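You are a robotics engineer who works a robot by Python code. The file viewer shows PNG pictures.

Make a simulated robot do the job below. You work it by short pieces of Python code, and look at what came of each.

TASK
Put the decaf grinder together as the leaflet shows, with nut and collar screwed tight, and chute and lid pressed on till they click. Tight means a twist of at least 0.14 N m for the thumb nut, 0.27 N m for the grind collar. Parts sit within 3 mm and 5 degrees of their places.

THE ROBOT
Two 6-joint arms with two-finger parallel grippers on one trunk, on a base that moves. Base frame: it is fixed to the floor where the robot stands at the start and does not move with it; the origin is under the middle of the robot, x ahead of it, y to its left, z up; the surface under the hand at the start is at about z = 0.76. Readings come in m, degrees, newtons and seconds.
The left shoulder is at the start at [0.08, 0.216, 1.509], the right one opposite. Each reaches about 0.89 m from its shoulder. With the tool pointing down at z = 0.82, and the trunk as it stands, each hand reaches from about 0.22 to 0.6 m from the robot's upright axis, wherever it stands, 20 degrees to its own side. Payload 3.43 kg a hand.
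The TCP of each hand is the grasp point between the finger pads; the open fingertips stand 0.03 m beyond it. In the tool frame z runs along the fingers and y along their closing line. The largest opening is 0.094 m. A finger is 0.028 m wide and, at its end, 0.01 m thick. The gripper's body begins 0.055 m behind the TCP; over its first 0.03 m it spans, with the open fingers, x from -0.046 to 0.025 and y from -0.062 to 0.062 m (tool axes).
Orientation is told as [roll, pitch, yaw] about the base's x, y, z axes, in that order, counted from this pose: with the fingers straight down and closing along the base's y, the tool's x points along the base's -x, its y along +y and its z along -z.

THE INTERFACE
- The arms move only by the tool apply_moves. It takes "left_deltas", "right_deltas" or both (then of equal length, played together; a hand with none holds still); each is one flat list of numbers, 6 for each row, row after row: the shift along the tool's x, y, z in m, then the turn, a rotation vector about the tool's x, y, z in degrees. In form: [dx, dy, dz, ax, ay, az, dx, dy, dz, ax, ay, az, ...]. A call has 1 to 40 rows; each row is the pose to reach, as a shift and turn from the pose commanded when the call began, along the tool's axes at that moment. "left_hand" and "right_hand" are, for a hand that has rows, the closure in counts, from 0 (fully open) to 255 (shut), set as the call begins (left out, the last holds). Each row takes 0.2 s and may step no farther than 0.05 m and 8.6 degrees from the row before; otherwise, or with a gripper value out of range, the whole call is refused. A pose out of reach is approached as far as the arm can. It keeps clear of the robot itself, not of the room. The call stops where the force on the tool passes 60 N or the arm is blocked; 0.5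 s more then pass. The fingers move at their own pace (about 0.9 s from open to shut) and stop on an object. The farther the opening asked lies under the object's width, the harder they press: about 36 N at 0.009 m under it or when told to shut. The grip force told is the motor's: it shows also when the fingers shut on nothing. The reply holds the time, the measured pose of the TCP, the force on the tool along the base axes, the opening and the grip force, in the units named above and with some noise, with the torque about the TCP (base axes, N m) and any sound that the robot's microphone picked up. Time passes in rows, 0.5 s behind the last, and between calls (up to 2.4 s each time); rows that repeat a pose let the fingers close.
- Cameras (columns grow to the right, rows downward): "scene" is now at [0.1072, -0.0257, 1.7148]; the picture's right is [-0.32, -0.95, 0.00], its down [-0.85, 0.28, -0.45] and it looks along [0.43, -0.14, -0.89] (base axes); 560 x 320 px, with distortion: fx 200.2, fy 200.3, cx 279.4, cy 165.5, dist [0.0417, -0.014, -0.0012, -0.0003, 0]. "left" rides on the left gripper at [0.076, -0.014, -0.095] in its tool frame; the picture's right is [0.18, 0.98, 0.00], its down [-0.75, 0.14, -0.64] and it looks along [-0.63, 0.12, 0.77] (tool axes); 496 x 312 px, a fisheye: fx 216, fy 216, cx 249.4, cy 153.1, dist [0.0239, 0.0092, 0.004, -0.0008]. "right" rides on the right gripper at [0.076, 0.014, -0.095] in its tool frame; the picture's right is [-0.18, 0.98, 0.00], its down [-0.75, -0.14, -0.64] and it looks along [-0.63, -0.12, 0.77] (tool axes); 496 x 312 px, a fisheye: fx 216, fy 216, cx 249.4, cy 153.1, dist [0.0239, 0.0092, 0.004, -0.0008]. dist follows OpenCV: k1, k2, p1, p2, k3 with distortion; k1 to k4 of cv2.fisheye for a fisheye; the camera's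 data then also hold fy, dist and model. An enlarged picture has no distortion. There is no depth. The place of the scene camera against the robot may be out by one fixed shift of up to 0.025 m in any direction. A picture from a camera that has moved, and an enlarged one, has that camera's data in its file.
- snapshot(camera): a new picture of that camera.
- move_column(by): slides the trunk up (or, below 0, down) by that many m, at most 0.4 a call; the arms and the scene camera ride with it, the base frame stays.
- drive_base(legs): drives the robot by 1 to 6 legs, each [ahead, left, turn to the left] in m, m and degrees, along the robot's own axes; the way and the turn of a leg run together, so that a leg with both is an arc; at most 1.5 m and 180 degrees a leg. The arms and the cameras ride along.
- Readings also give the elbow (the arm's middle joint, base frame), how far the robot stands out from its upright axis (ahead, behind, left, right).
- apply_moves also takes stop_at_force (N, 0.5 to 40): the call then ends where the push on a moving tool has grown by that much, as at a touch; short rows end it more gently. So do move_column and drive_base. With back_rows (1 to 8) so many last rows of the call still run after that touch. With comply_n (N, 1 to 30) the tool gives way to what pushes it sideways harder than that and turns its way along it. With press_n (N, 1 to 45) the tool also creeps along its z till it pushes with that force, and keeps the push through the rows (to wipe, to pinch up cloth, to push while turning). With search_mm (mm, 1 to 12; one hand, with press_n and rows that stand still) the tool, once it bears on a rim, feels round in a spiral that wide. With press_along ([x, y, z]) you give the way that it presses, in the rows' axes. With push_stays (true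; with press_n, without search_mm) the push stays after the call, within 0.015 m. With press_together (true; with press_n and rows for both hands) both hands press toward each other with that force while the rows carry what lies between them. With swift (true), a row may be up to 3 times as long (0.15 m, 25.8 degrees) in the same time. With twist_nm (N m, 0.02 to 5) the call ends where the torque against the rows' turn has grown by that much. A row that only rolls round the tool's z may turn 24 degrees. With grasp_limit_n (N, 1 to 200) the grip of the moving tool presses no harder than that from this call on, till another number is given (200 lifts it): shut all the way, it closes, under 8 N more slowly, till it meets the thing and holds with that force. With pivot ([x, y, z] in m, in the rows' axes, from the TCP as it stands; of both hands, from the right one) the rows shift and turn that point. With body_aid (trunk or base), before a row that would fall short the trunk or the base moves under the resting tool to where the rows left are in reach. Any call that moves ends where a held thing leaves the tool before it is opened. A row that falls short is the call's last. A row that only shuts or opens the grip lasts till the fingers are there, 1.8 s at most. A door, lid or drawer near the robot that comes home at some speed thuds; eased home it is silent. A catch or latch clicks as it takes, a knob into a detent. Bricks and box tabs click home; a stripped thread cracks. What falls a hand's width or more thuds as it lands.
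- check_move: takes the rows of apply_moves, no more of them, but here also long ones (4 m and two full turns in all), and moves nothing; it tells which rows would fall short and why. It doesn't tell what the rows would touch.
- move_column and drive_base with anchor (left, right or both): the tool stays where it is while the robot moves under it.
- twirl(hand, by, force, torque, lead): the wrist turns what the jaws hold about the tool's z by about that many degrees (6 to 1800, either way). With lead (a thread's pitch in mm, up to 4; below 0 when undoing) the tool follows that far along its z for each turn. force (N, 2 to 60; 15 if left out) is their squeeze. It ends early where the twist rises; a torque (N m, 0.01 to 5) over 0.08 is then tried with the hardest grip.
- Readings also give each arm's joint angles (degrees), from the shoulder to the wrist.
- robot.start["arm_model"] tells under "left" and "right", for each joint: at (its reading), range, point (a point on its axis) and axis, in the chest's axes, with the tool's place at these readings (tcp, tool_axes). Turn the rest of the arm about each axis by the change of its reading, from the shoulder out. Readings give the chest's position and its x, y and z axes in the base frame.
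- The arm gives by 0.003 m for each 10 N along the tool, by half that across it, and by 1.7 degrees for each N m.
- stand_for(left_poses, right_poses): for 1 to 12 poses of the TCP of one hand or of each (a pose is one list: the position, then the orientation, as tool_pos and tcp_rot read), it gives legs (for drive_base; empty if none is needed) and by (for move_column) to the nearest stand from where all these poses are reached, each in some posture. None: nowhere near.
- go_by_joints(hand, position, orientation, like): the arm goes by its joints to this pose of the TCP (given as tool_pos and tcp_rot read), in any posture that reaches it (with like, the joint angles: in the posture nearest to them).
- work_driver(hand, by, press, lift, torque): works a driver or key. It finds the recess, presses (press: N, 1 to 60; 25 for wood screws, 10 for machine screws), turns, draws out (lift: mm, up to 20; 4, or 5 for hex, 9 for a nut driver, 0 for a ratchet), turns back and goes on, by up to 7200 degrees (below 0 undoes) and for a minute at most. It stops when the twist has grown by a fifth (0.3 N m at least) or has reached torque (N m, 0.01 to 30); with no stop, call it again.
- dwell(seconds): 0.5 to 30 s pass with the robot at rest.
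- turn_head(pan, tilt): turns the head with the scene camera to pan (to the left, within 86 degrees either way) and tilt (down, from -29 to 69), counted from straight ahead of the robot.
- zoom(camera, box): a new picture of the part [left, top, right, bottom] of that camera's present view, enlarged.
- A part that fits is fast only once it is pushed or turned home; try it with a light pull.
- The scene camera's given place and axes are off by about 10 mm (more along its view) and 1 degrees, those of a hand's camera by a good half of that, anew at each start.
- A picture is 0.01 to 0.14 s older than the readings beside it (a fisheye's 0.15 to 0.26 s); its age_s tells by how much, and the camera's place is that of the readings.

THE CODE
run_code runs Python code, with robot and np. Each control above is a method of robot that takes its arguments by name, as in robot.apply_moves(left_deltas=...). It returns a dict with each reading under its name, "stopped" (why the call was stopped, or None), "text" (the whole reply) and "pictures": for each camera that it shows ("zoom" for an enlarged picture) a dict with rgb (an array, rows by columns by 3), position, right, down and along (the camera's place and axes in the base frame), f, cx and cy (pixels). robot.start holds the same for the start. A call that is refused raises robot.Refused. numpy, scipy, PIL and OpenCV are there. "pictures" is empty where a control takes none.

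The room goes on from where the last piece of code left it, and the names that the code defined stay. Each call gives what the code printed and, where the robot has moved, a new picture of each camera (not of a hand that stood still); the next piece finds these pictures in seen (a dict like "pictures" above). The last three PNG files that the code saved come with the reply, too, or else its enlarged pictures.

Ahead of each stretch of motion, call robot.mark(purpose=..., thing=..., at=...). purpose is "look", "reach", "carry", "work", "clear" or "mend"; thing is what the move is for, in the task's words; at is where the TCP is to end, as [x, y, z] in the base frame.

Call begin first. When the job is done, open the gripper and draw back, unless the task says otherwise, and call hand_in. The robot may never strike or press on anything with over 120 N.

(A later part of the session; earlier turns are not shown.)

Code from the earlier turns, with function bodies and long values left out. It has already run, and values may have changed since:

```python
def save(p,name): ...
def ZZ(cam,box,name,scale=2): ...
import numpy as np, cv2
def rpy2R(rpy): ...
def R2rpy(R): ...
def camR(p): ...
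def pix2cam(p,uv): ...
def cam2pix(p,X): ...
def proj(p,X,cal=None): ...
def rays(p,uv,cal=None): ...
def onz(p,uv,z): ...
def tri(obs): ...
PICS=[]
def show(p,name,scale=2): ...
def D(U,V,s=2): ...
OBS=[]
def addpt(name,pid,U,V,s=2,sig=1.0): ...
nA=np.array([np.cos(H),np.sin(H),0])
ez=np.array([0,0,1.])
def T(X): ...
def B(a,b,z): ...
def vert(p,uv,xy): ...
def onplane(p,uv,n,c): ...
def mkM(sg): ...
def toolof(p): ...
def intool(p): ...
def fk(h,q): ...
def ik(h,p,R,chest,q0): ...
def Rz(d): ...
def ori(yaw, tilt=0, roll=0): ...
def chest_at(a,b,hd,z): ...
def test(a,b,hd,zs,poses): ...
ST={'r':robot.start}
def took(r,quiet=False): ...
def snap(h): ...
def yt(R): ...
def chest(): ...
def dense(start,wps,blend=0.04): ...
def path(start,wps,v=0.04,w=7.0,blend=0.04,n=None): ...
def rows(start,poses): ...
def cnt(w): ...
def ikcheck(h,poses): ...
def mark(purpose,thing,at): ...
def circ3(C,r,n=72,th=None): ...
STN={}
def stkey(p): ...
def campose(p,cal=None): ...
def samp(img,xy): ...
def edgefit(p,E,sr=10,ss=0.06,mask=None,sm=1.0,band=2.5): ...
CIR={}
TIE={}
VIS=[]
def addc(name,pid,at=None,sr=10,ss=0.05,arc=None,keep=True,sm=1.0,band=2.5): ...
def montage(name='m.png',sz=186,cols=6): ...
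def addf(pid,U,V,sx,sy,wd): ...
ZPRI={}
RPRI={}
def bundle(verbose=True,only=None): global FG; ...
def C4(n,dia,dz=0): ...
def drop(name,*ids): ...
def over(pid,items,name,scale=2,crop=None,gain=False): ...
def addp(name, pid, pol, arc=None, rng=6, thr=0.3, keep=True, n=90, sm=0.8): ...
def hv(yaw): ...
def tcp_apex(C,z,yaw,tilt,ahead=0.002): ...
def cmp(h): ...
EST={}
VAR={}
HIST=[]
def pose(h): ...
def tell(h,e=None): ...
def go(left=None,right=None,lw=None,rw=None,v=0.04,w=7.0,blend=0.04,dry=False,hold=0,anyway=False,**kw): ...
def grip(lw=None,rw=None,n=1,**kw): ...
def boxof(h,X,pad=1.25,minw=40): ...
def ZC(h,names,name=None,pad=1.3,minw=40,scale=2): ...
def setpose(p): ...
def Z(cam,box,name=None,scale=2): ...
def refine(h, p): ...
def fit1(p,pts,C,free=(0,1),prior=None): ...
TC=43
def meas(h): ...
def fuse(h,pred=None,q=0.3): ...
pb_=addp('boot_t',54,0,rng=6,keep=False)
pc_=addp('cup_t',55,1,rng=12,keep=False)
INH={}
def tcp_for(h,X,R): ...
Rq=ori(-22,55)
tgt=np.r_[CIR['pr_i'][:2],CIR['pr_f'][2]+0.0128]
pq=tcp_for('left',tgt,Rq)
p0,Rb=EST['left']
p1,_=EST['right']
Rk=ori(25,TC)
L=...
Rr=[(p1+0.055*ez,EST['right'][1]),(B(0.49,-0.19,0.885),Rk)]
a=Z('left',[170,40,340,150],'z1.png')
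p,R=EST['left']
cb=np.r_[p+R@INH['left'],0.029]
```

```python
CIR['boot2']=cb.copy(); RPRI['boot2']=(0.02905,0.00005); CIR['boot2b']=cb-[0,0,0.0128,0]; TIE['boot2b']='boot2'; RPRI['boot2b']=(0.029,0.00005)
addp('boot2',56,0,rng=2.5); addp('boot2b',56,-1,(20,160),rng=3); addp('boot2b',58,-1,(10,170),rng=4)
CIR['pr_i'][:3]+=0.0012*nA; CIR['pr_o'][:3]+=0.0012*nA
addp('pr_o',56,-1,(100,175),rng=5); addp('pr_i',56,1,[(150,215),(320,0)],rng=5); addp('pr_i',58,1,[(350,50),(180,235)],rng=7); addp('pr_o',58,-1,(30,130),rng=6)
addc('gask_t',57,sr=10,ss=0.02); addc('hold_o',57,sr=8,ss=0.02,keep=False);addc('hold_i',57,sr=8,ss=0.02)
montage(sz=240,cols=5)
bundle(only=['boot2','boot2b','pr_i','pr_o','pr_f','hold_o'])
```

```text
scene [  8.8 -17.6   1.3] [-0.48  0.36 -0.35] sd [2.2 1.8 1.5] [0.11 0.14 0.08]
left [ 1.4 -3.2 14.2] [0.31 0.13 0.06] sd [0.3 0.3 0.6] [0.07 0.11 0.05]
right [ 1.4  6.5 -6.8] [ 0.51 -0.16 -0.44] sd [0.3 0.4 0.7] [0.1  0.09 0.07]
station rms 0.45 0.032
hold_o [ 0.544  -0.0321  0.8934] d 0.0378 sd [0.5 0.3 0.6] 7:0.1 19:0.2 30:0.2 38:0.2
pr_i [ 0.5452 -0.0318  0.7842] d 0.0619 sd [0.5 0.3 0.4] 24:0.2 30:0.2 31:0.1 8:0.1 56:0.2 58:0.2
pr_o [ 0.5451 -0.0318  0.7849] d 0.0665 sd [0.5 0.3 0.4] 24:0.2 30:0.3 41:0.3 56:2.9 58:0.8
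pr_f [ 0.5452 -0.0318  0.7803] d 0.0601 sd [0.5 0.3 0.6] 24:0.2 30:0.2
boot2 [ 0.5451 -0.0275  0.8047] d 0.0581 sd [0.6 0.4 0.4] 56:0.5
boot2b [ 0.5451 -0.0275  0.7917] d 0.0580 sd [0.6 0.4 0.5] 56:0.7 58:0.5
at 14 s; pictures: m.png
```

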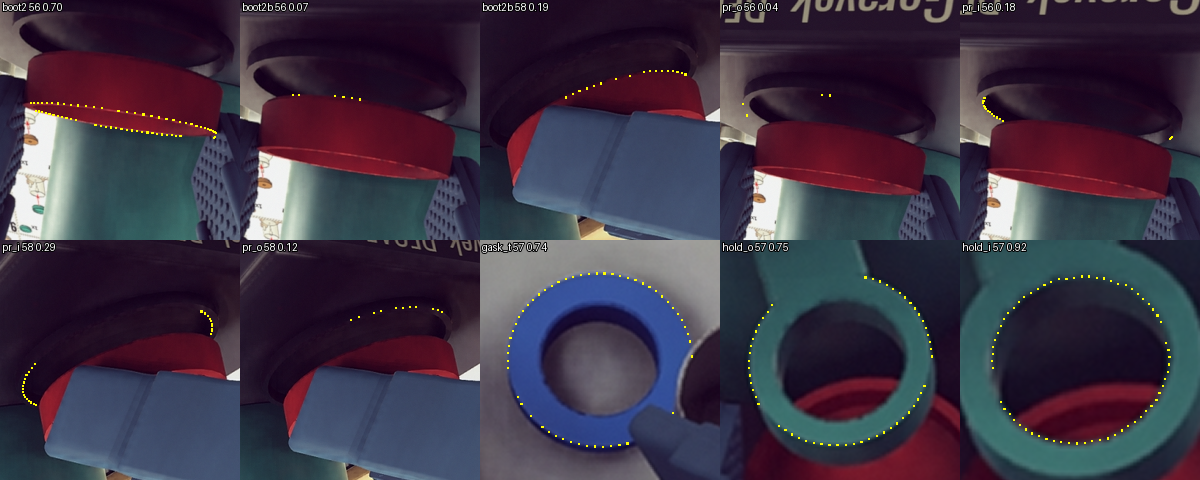

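```python
drop('boot2'); drop('boot2b'); drop('pr_o',56,58); bundle(verbose=False,only=['pr_i','pr_f'])
tgt=B(0.5458,-0.0318,CIR['pr_f'][2]+0.0128); R=EST['left'][1]; R=ori(yt(R)[0],55); pq=tcp_for('left',tgt,R); print(T(pq))
mark('carry','cup boot',pq)
go(left=[(pq+0.006*ez,R,0.002),(pq-0.002*ez,R)],v=0.005,stop_at_force=3)
p,R=EST['left']; print('boot top',T(p+R@INH['left']))
a=Z('left',[170,40,340,150],'z1.png'); b=ZC('right',['pr_o'],'z2.png',pad=1.5)
```

```text
pr_i [ 0.5451 -0.0318  0.7844] d 0.0619 sd [0.5 0.3 0.5] 24:0.2 30:0.2 31:0.1 8:0.1 56:0.1 58:0.1
pr_f [ 0.5451 -0.0318  0.7805] d 0.0600 sd [0.5 0.3 0.6] 24:0.2 30:0.2
[ 0.5287 -0.0251  0.8139]
t 15.7 stopped stopped in row 5 (left hand): the force on the tool changed by as much as was asked; the commanded pose now lies on the row's line, as far along as the tool got | left joints allow a turn about the tool's z of: [240.0, -100.0] ; stopped in row 5 (left hand): the force on the tool changed by as much as was asked; the commanded pose now lies on the row's line, as far along as the tool got
left T [ 0.5294 -0.0247  0.8139] ytr [-21.7   54.83  -0.11] dev None F [ 0.2 -0.1  1.6] M [ 0.02 -0.01 -0.01] w 0.0572 g 13.2 q [-48 -10  78 -54 -26  67]
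boot top [ 0.5464 -0.0315  0.7932]
pic 60 right [309.  31. 383. 105.] f 982.2
at 16 s; pictures: scene, left, z1.png, z2.png
```

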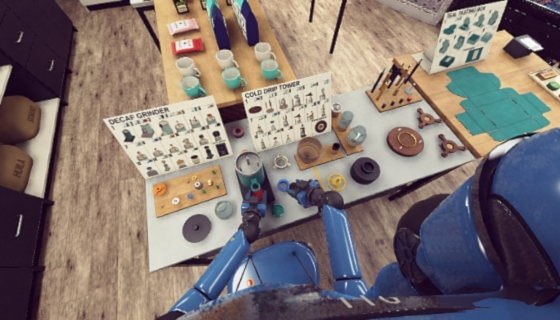

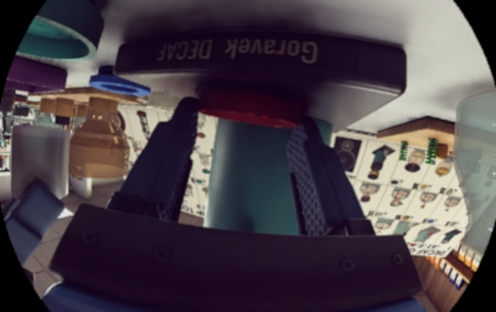

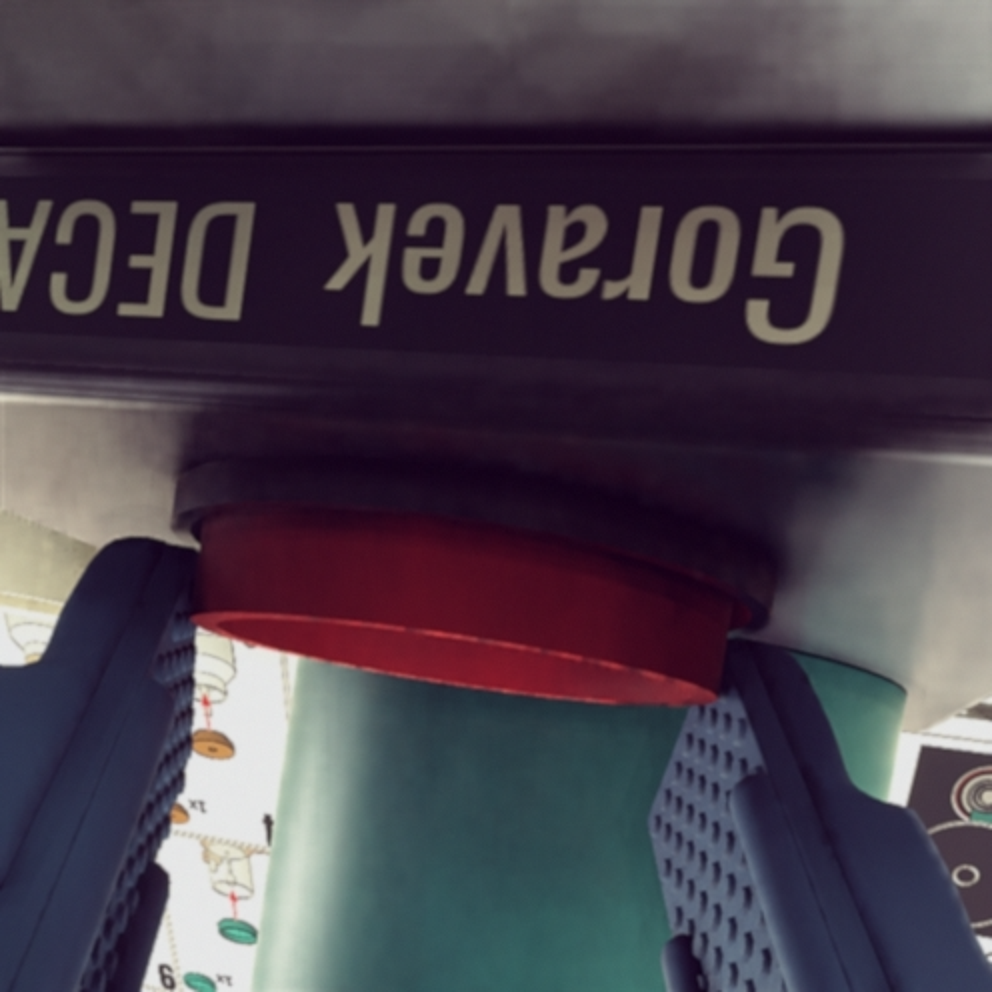

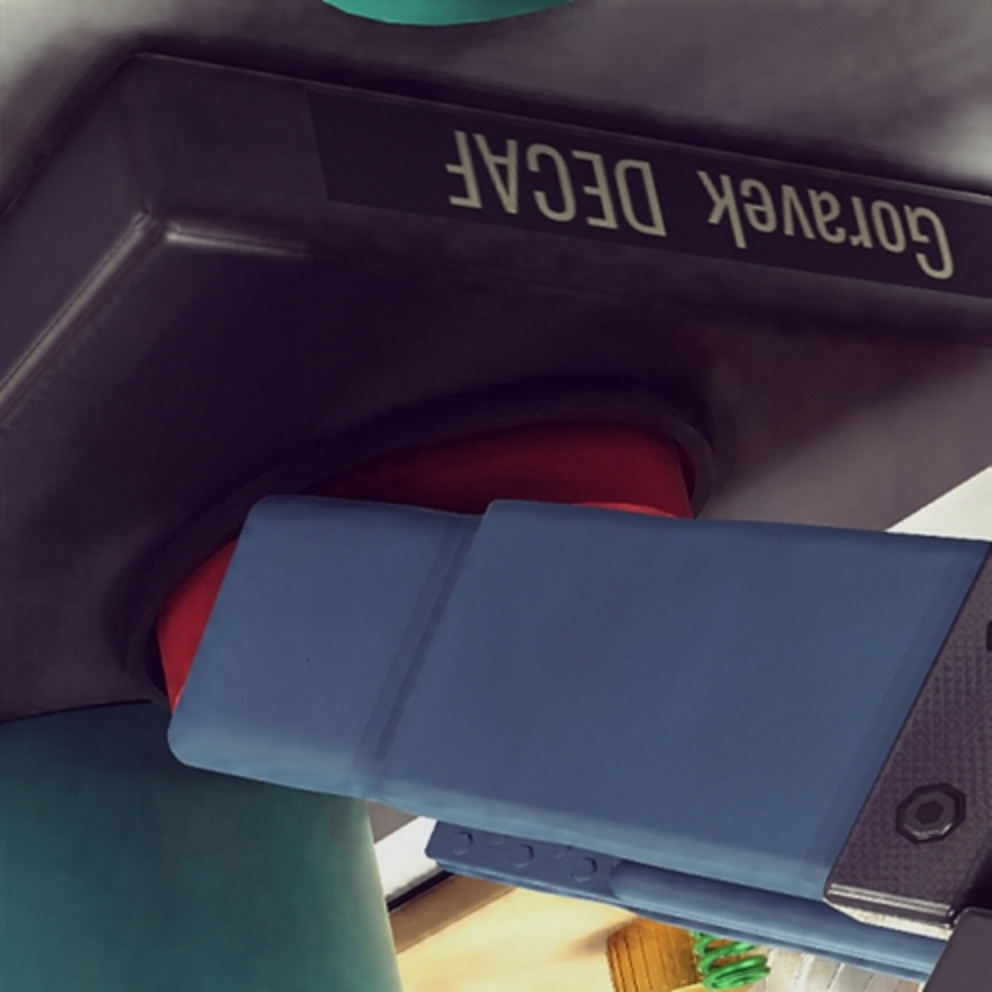

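```python
p0,R0_=EST['left']; mark('clear','cup boot',p0)
grip(lw=0.070)
p0,R0_=EST['left']; YR=-74; Rr_=ori(YR)
hov=np.r_[CIR['brass_t'][:2],0.872]
L=[(p0-0.055*hv(-22)+0.02*ez,R0_,0.025),(B(0.49,0.04,0.92),ori(-25,48)),(B(0.62,0.2,0.95),ori(-50,20)),(hov,Rr_)]
Rk=ori(22,TC); ctop=B(0.5458,-0.0317,0.7835+0.053); pk=tcp_for('right',ctop,Rk)
Rr=[(pk-0.075*hv(22)+0.021*ez,Rk,0.035),(pk+0.016*ez,Rk)]
mark('carry','cup',pk+0.016*ez)
go(left=L,right=Rr)
a=Z('right',[185,5,315,140]); p,R=EST['right']; cc=p+R@INH['right']; print(a['id'],T(cc))
CIR['boot3']=np.r_[B(0.546,-0.0316,0.7933),0.0291]
over(a['id'],[circ3(cc,0.0235),circ3(cc-[0,0,0.053],0.0247),circ3(CIR['boot3'],0.0291),circ3(CIR['boot3'],0.0263),circ3(CIR['pr_o'],CIR['pr_o'][3])],'z1.png',gain=True)
b=ZC('left',['brass_t'],'z2.png',pad=4)
```

```text
t 16.5 stopped None | left joints allow a turn about the tool's z of: [240.0, -100.0]
left T [ 0.5304 -0.0267  0.8146] ytr [-21.92  55.35  -0.  ] dev [ 1.  -1.9  0.7] F [ 0.1 -0.3 -0.3] M [-0.01 -0.   -0.02] w 0.0697 g 0.0 q [-48 -10  78 -56 -26  69]
t 20.2 stopped None | left joints allow a turn about the tool's z of: [90.0, -240.0] ; right joints allow a turn about the tool's z of: [160.0, -180.0]
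left T [0.7178 0.2333 0.8714] ytr [-73.71  -0.27  -0.43] dev [-3.1  2.7 -0.6] F [ 0.5 -0.7  0.6] M [-0.04 -0.04 -0.02] w 0.0697 g 0.1 q [  1  28  55   0 -84 -74]
right T [ 0.5374 -0.0345  0.8676] ytr [21.7  43.16  0.25] dev [-0.   0.9  1. ] F [ 0.4 -0.  -1. ] M [-0.04  0.   -0.01] w 0.0495 g 12.7 q [-30 -18 100  -8 -40  13]
61 [ 0.5458 -0.0308  0.8535]
pic 62 left [200.  42. 299. 140.] f 972.2
at 20 s; pictures: scene, right, left, z1.png, z2.png
```

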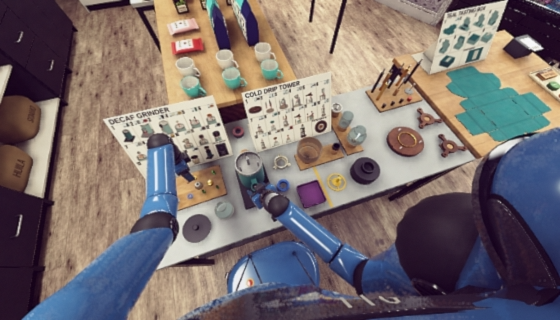

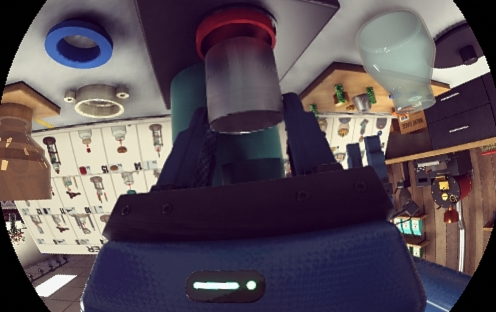

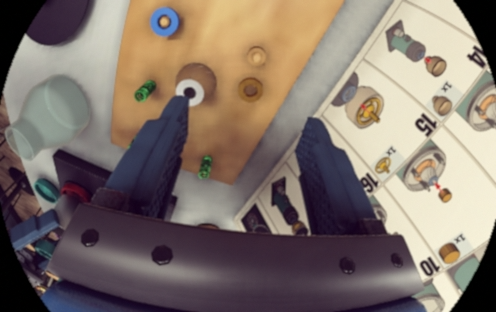

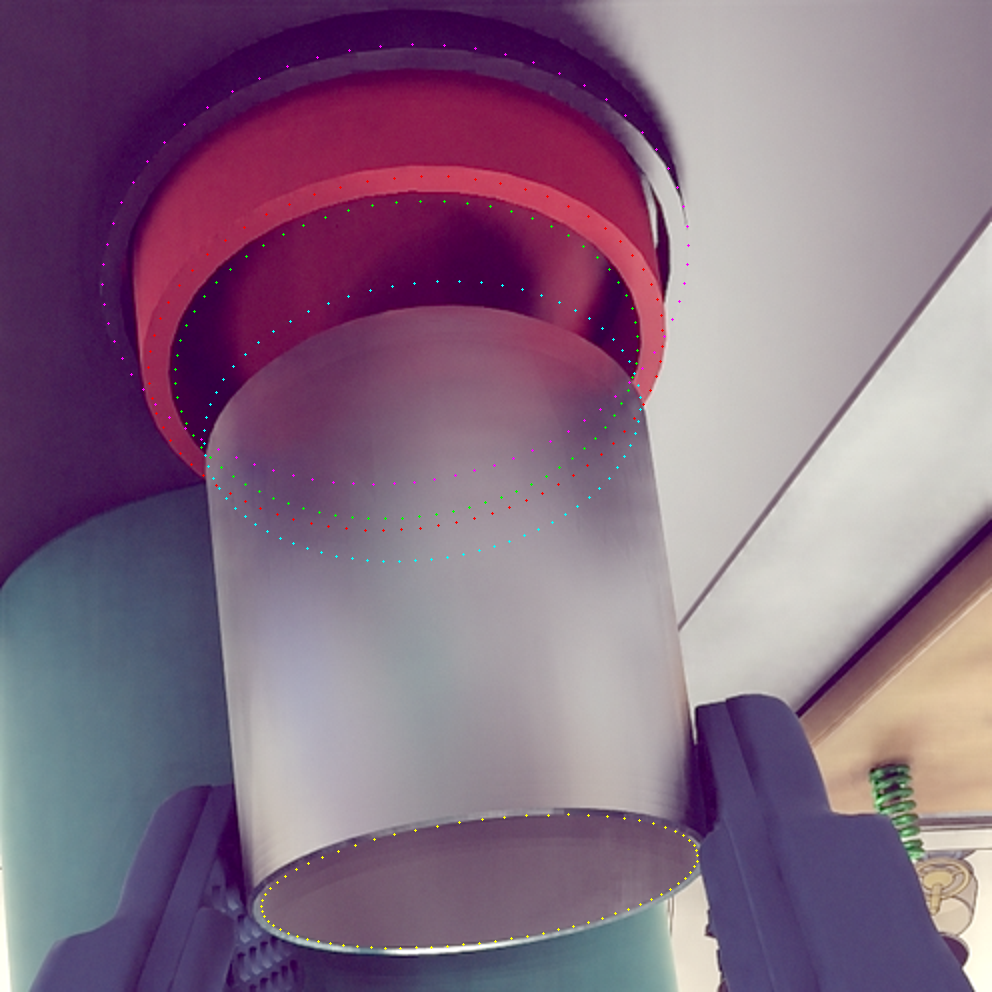

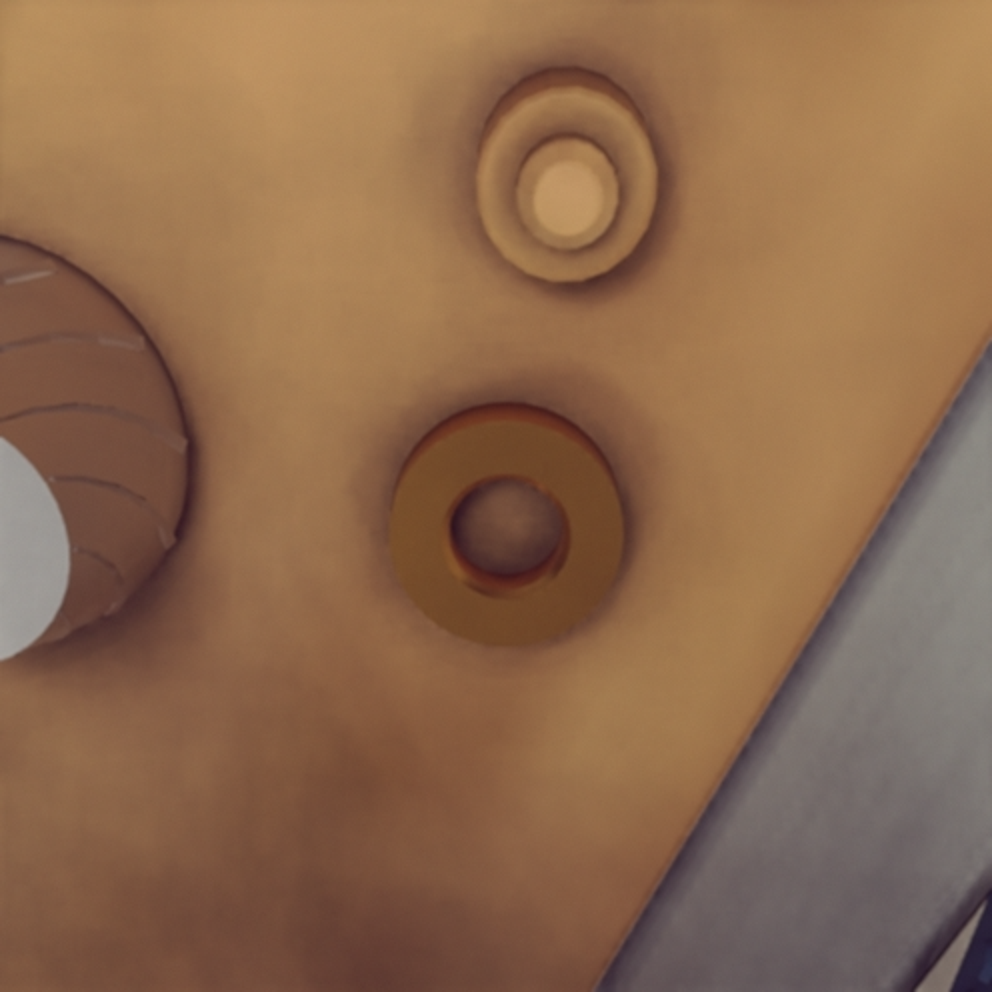

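```python
print(pix2cam(PICS[55],D(445,141)),pix2cam(PICS[61],D(455,306)))
print(cam2pix(PICS[61],pix2cam(PICS[55],[D(445,141),D(300,190),D(600,175),D(530,743)]))*2+.5)
CIR['boot3i']=CIR['boot3']-[0,0,0,0.0028]
pts=addp('boot3i',61,1,(5,195),rng=8,keep=False); c,e=fit1(PICS[61],pts,CIR['boot3i'],(0,1,2)); print(T(c[:3]),e); c,e=fit1(PICS[61],pts,CIR['boot3i'],(0,1)); print(T(c[:3]),e)
pts=addp('pr_o',61,-1,(50,130),rng=4,keep=False); c,e=fit1(PICS[61],pts,CIR['pr_o'],(0,1)); print('ring',T(c[:3]),e)
montage(sz=250)
```

```text
[[-0.0258 -0.5099  0.8598]] [[-0.0242 -0.5104  0.8596]]
[[452.7454 306.8205]
 [330.95   347.9789]
 [582.9406 335.3794]
 [524.1428 812.4816]]
[ 0.5436 -0.0324  0.7945] 0.11775760514104303
[ 0.5448 -0.0321  0.7933] 0.5843548691493021
ring [ 0.5454 -0.0318  0.7845] 0.12336137521797658
at 20 s; pictures: m.png
```

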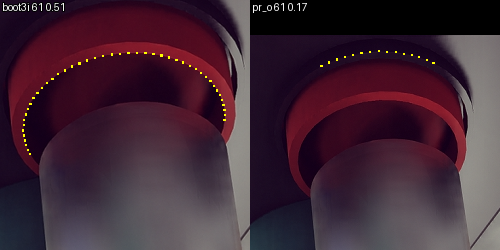

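```python
R=ori(yt(EST['right'][1])[0],TC); ctop=B(0.5445,-0.0322,0.8365); pk=tcp_for('right',ctop,R)
mark('carry','cup',pk)
go(right=[(pk+0.012*ez,R,0.002),(pk-0.003*ez,R)],v=0.005,stop_at_force=3)
p,R=EST['right']; print('cup top',T(p+R@INH['right']))
a=Z('right',[185,5,315,140],'z1.png')
b=Z('right',[20,0,150,130],'z2.png'); print(a['id'],b['id'])
```

```text
t 21.9 stopped stopped in row 6 (right hand): the force on the tool changed by as much as was asked; the commanded pose now lies on the row's line, as far along as the tool got | right joints allow a turn about the tool's z of: [160.0, -180.0] ; stopped in row 6 (right hand): the force on the tool changed by as much as was asked; the commanded pose now lies on the row's line, as far along as the tool got
right T [ 0.5362 -0.0374  0.8508] ytr [22.05 42.82 -0.25] dev None F [-0.   0.2  0.3] M [ 0.04 -0.04 -0.03] w 0.0495 g 12.7 q [-30 -17  97  -9 -38  13]
cup top [ 0.5445 -0.0339  0.8367]
63 64
at 22 s; pictures: scene, right, z1.png, z2.png
```

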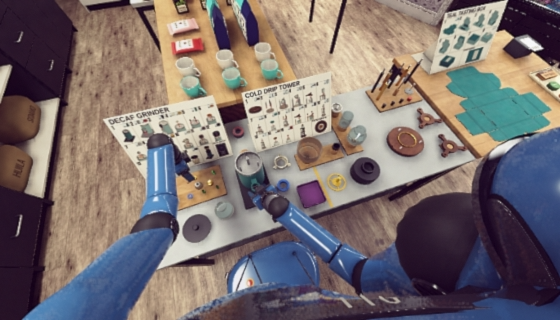

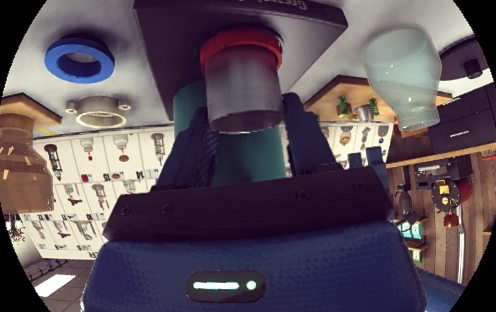

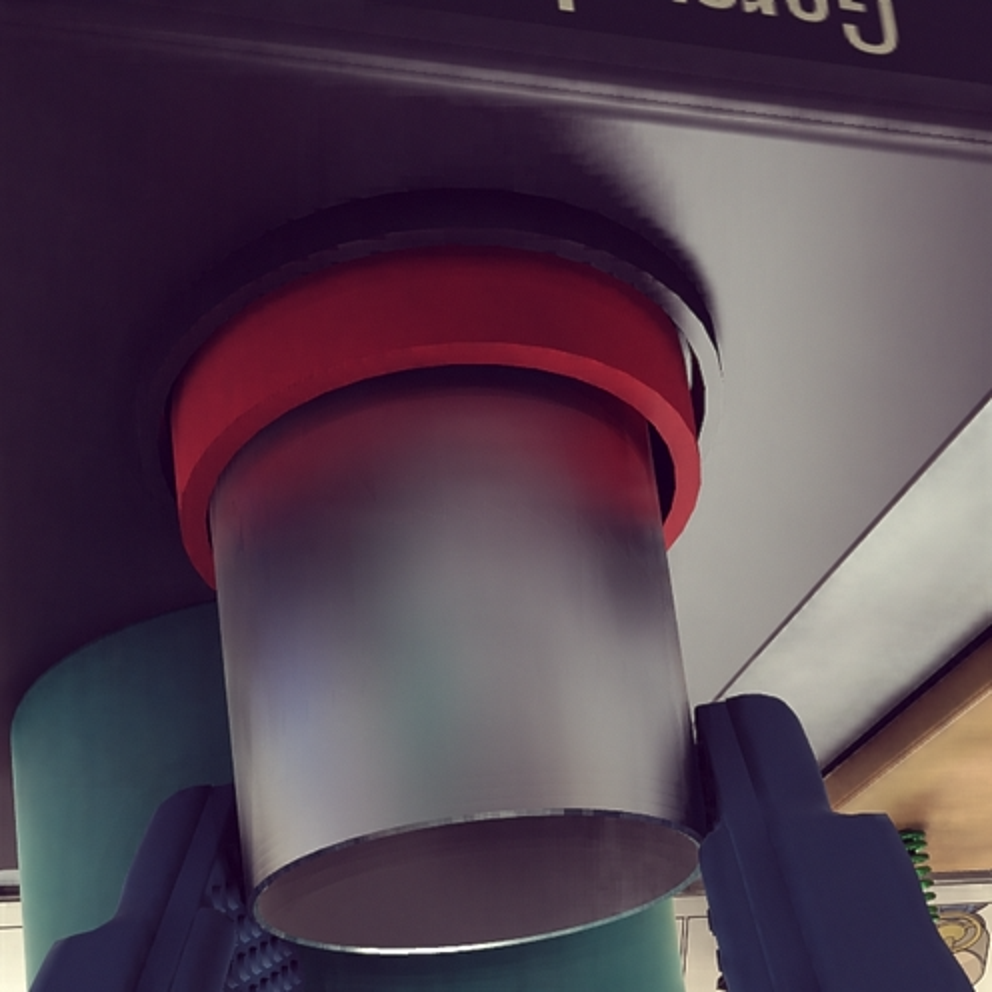

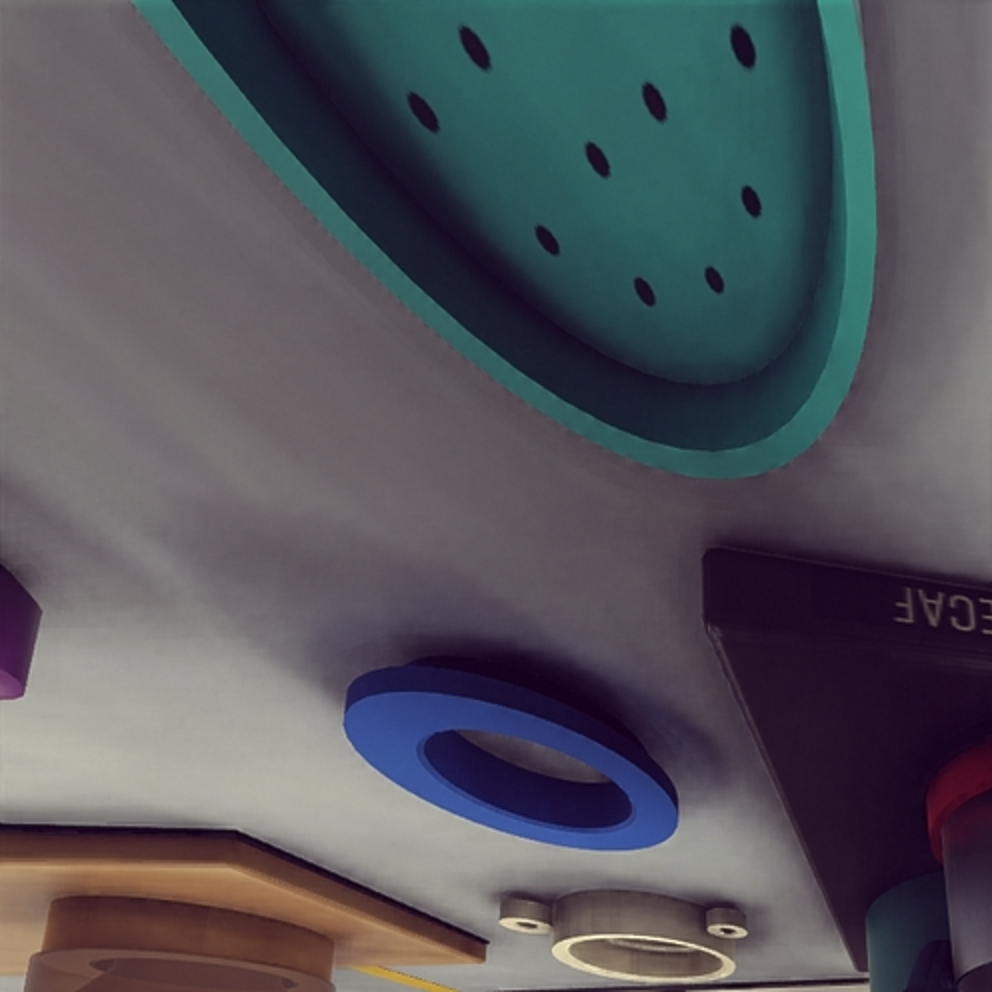

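```python
s1=Z('scene',[292,132,346,172],'z1.png'); s2=Z('scene',[322,155,386,195],'z2.png'); s3=Z('scene',[262,148,300,196],'z3.png'); print(s1['id'],s2['id'],s3['id'])
print(T(tri([(PICS[35],D(409,197)),(PICS[34],D(641,918)),(PICS[5],D(285,511)),(PICS[20],D(1087,160))])[0]))
```

```text
65 66 67
[ 0.6519 -0.4668  0.8218]
at 22 s; pictures: z1.png, z2.png, z3.png
```

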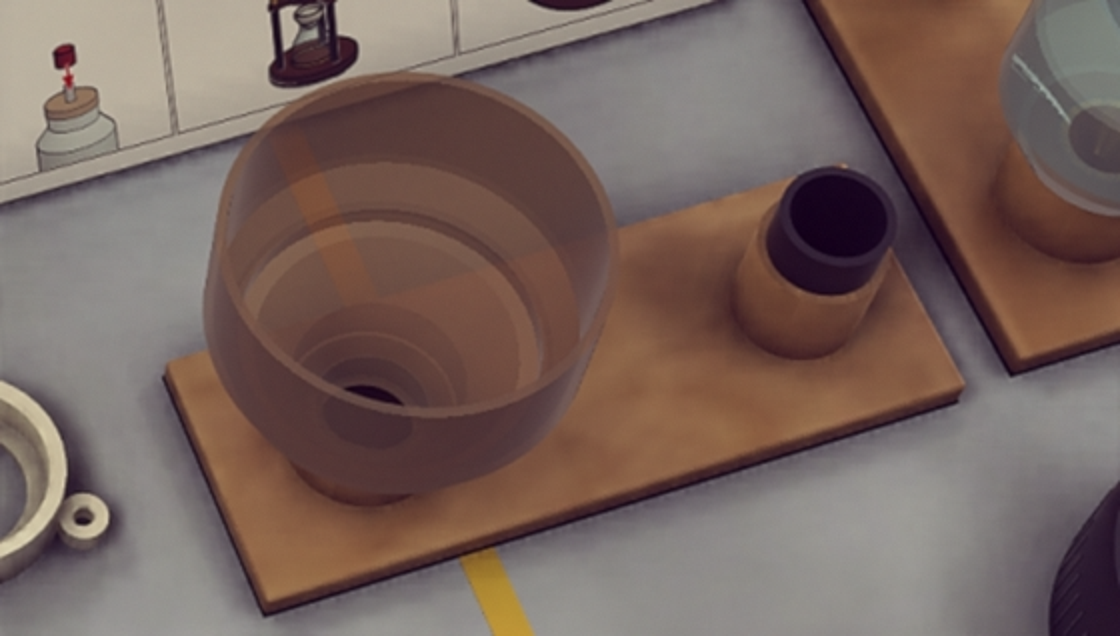

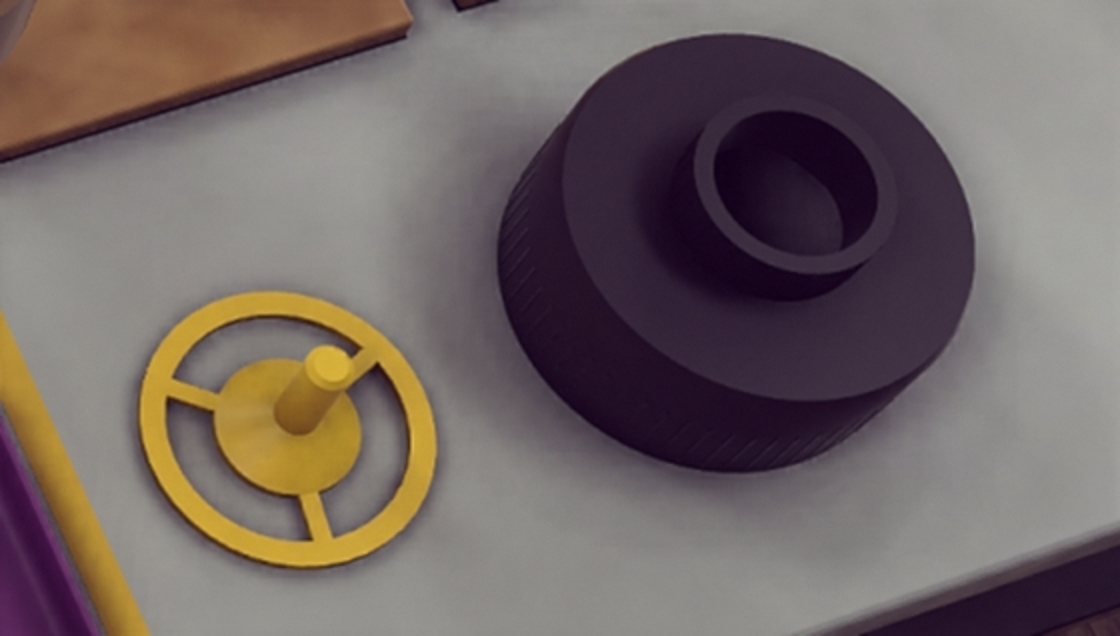

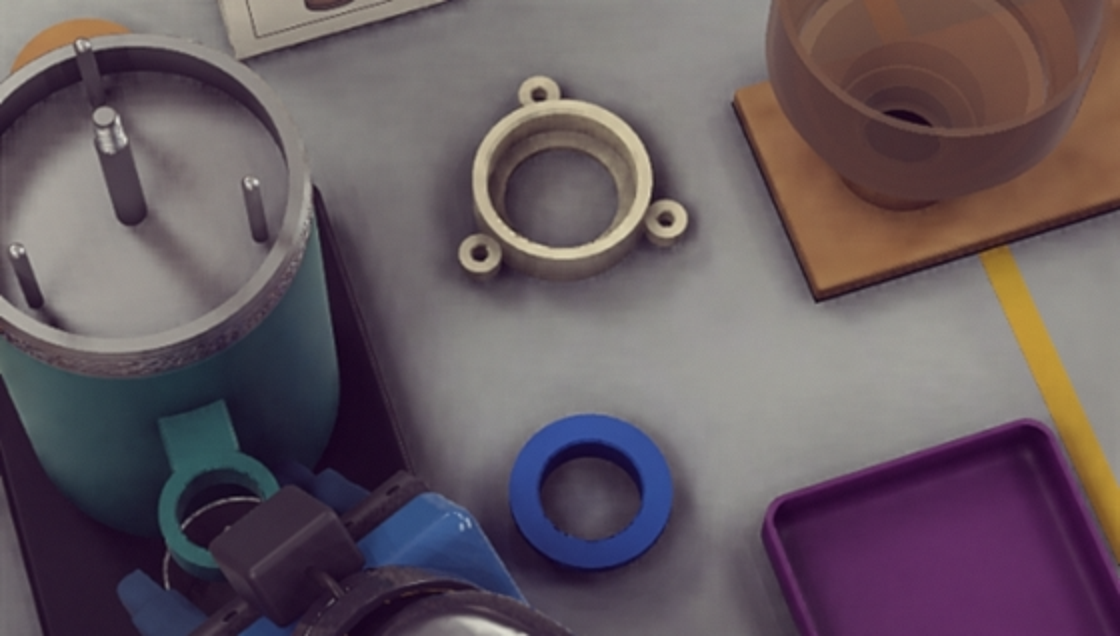

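```python
p0,R_=EST['right']; mark('clear','cup',p0)
grip(rw=0.064)
p0,R_=EST['right']; CIR['chute_t']=np.r_[B(0.6519,-0.4668,0.8218),0.016]
hov=np.r_[CIR['chute_t'][:2],0.885]
mark('reach','chute',hov)
go(right=[(p0-0.062*hv(22)+0.008*ez,R_,0.02),(B(0.51,-0.2,0.92),ori(15,28)),(B(0.60,-0.43,0.96),ori(0,6)),(hov,ori(0))])
a=ZC('right',['chute_t'],pad=2.2); over(a['id'],[circ3(CIR['chute_t'],0.016)],'z1.png',gain=True)
s=ZC('scene',['pr_o','hold_o'],'z2.png',pad=1.5)
```

```text
t 22.4 stopped None | right joints allow a turn about the tool's z of: [160.0, -180.0]
right T [ 0.5363 -0.0375  0.8503] ytr [22.03 42.84 -0.24] dev [ 0.1 -0.1 -0.5] F [0.4 0.2 0.3] M [0.   0.04 0.  ] w 0.0638 g 0.0 q [-30 -17  97  -9 -38  13]
t 26.1 stopped None | right joints allow a turn about the tool's z of: [200.0, -140.0]
right T [ 0.6508 -0.4638  0.884 ] ytr [-0.02 -0.    0.07] dev [-1.1  3.  -1. ] F [-0.7 -0.2  1. ] M [0.01 0.03 0.01] w 0.0638 g 0.0 q [ 30  28  58   0 -86 -30]
pic 68 right [204.  57. 287. 141.] f 1165.9
pic 69 scene [237. 172. 277. 212.] f 1597.0
at 26 s; pictures: scene, right, z1.png, z2.png
```

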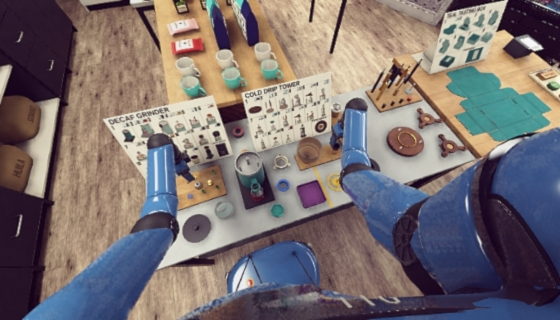

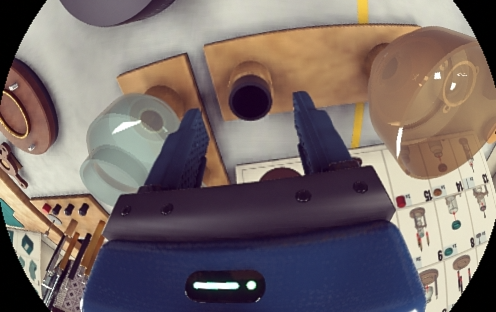

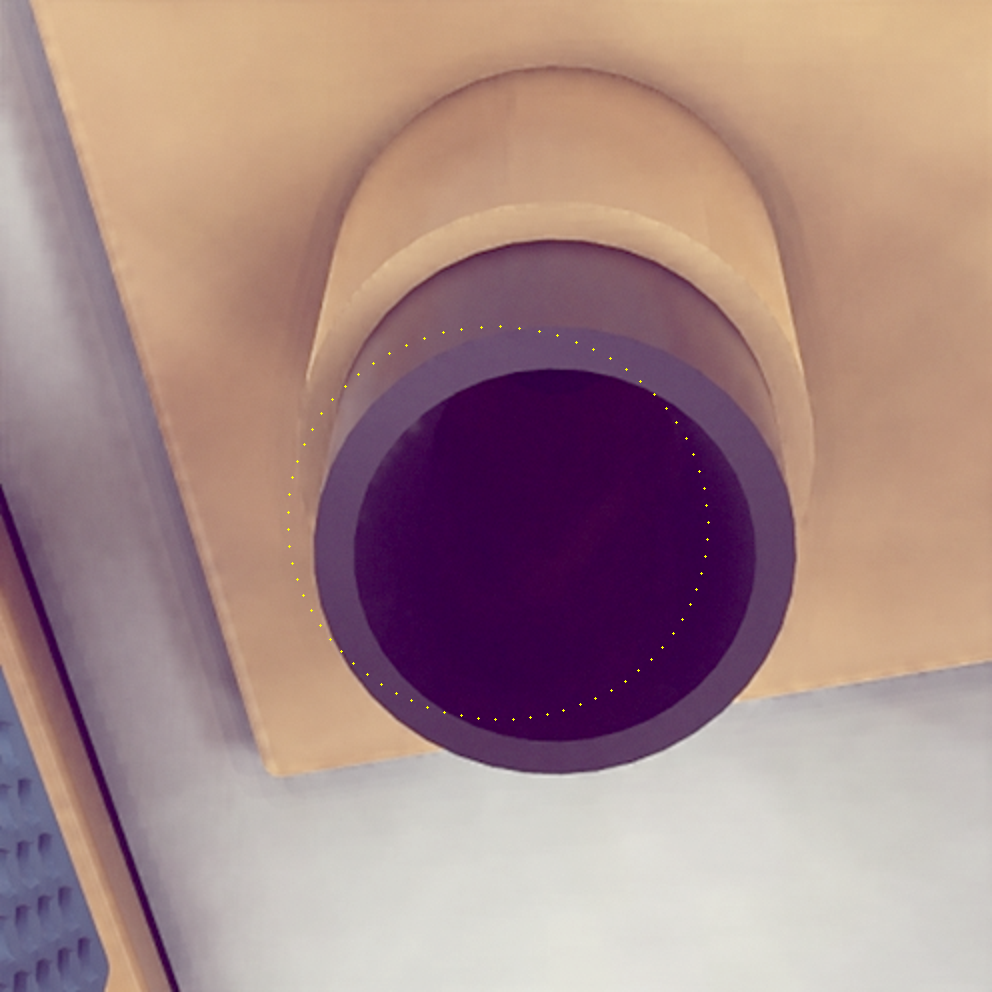

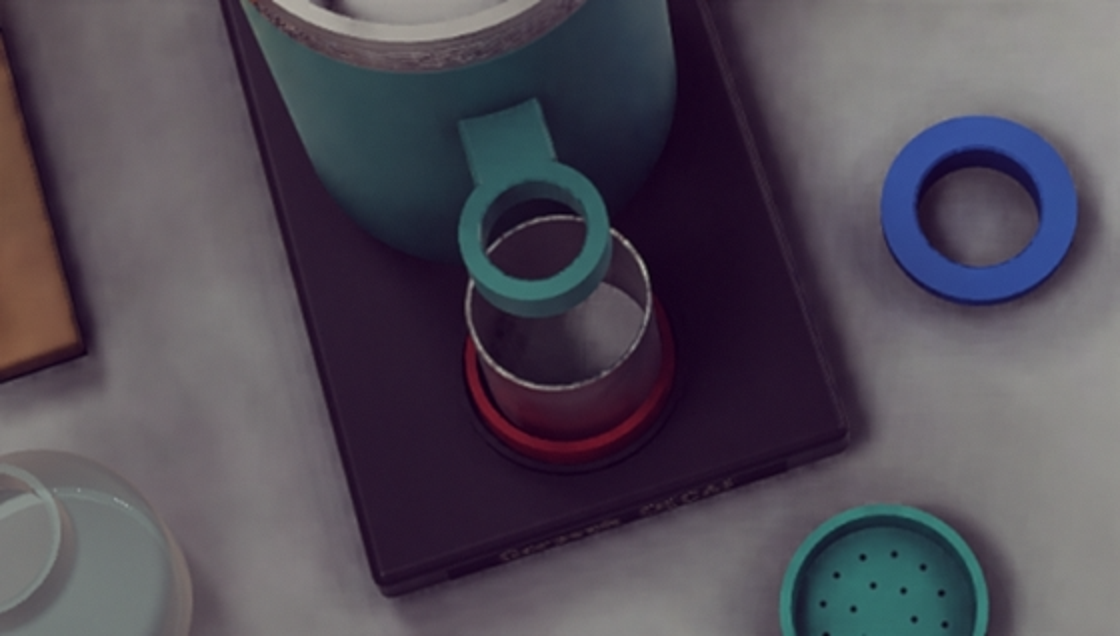

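```python
X,e=tri([(PICS[68],D(555,555)),(PICS[65],D(838,212)),(PICS[35],D(409,197))]); print(T(X),e)
CIR['chute_i']=np.r_[X,0.0142]; CIR['chute_t']=np.r_[X,0.0172]; TIE['chute_t']='chute_i'
addc('chute_i',68,at=(555,555),sr=4,ss=0.1); addc('chute_t',68,at=(555,549),sr=3,ss=0.08); addc('chute_i',65,at=(838,212),sr=3,ss=0.1); addc('chute_i',35,at=(409,197),sr=3,ss=0.1)
hp=Z('right',[350,10,496,190],'z1.png'); print(hp['id'])
addc('gask_t',67,sr=8,ss=0.02); addc('gask_t',64,sr=5,ss=0.02); addc('sieve_t',64,sr=6,ss=0.02,arc=(180,10)); addc('gask_t',69,sr=8,ss=0.02); addc('hold_i',69,sr=8,ss=0.02)
addpt('shaft',67,105,118); addpt('postR',67,251,182); addpt('postL',67,16,249); addpt('postB',67,82,44)
bundle(only=['chute_i','chute_t','hold_i','hold_o','shaft','postL','postR','postB'])
c=CIR['chute_t']
for nm,dz,rr,pol,arc in (('chute_b',0.016,c[3],1,(40,140)),):
    CIR[nm]=c-[0,0,dz,0]; pts=addp(nm,68,pol,arc,rng=14,keep=False); cc,e=fit1(PICS[68],pts,CIR[nm],(2,)); print(nm,T(cc[:3]),e)
montage()
```

```text
[ 0.6487 -0.4618  0.8324] [np.float64(0.6), np.float64(0.7), np.float64(1.0)]
70
scene [  9.8 -18.1   2.9] [-0.49  0.26 -0.39] sd [1.9 1.7 1.2] [0.11 0.11 0.07]
left [ 1.4 -3.1 14.7] [0.36 0.13 0.07] sd [0.3 0.3 0.6] [0.08 0.1  0.06]
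right [ 1.3  6.2 -6.3] [ 0.47 -0.11 -0.44] sd [0.3 0.4 0.6] [0.1  0.08 0.06]
station rms 0.43 0.031
shaft [ 0.6327 -0.0316  0.9885]  sd [0.9 0.5 0.8] 6:0.3 29:0.3 32:0.5 67:0.3
postL [0.6132 0.004  0.962 ]  sd [0.7 0.5 0.8] 6:0.1 29:0.2 31:0.2 67:0.2
postB [ 0.6745 -0.0311  0.9624]  sd [0.8 0.5 0.8] 6:0.3 29:0.1 31:0.2 67:0.0
hold_o [ 0.5442 -0.032   0.8931] d 0.0378 sd [0.5 0.3 0.5] 7:0.1 19:0.2 30:0.2 38:0.2
postR [ 0.6129 -0.0671  0.9629]  sd [4.4 1.6 8.4] 6:0.1 32:0.2 67:0.2
hold_i [ 0.5442 -0.032   0.8924] d 0.0269 sd [0.5 0.3 0.5] 7:0.2 19:0.3 30:0.2 6:0.2 32:0.3 38:0.1 57:0.1 69:0.3
chute_i [ 0.6514 -0.463   0.8286] d 0.0296 sd [0.9 0.8 1.7] 68:0.1 65:0.1 35:0.7
chute_t [ 0.6514 -0.463   0.8286] d 0.0355 sd [0.9 0.8 1.7] 68:0.1
chute_b [ 0.6514 -0.463   0.811 ] 0.11955888576868888
at 26 s; pictures: z1.png, m.png
```

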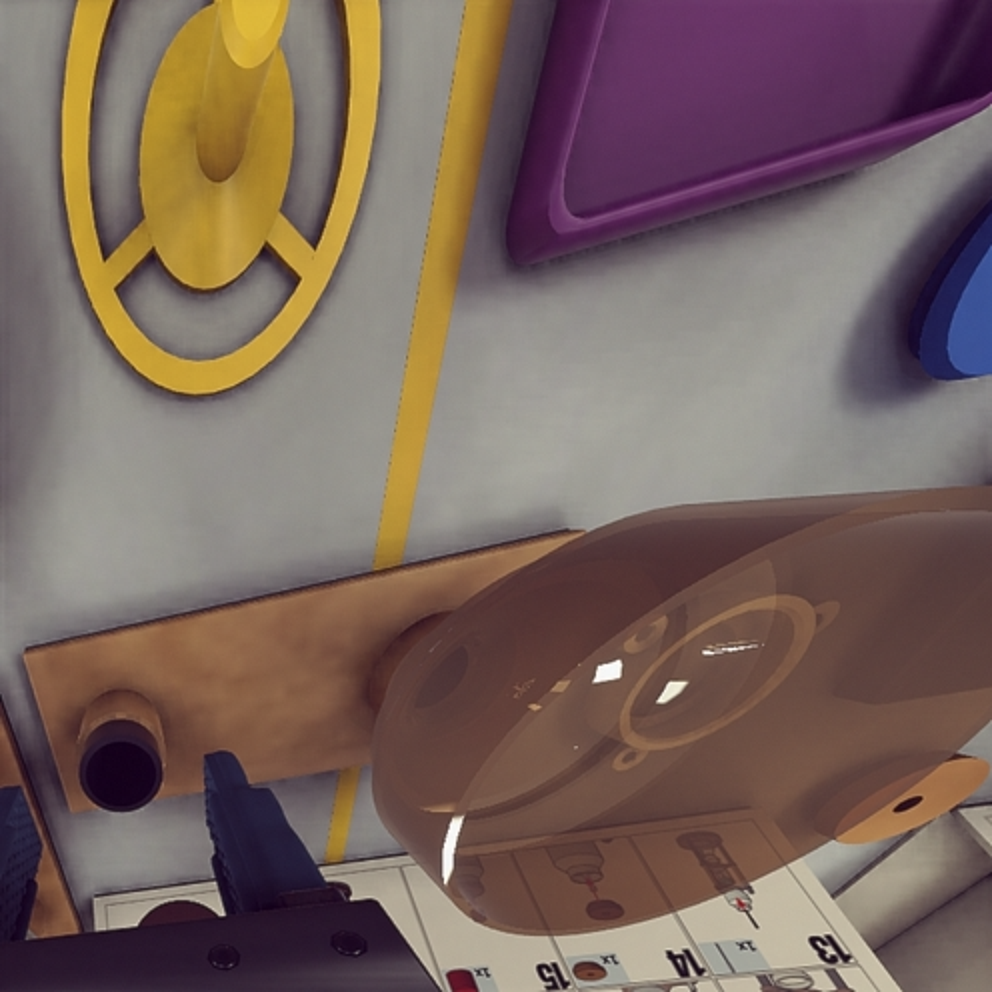

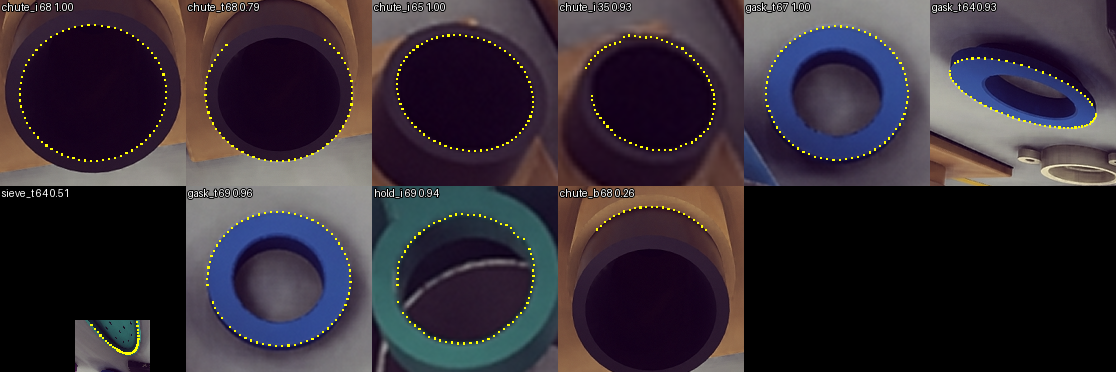

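```python
drop('chute_i',35); refine('right',PICS[68])
pg=np.r_[CIR['chute_t'][:2],0.8455]; mark('reach','chute',pg)
go(right=[(pg+0.02*ez,ori(0),0.01),(pg,ori(0))],rw=0.050,v=0.02)
a=ZC('right',['chute_t'],pad=1.6); addc('chute_i',a['id'],sr=14,ss=0.04); addp('chute_t',a['id'],0,rng=12,keep=False); VIS.clear()
bundle(verbose=False,only=['chute_i']); CIR['chute_t'][:3]=CIR['chute_i'][:3]
over(a['id'],[circ3(CIR['chute_t'],CIR['chute_t'][3]),circ3(CIR['chute_i'],CIR['chute_i'][3])],'z1.png',gain=True)
refine('right',a); p,R=EST['right']; print(R.T@(CIR['chute_i'][:3]-p))
```

```text
right refined by [-0.53 -0.57  0.05]
t 27.8 stopped None | right joints allow a turn about the tool's z of: [200.0, -140.0]
right T [ 0.6528 -0.4648  0.8457] ytr [ 0.03  0.22 -0.06] dev [ 1.4 -1.8  0.2] F [ 0.5 -0.4  0.3] M [-0.02 -0.04  0.  ] w 0.0546 g 0.0 q [ 30  30  48   0 -77 -30]
pic 71 right [207.  80. 293. 166.] f 1185.1
chute_i [ 0.6514 -0.4636  0.8283] d 0.0295 sd [0.9 0.7 1.6] 68:0.1 65:0.1 71:0.1
right refined by [-0.41  0.76  0.43]
[0.001  0.0005 0.0179]
at 28 s; pictures: scene, right, z1.png
```

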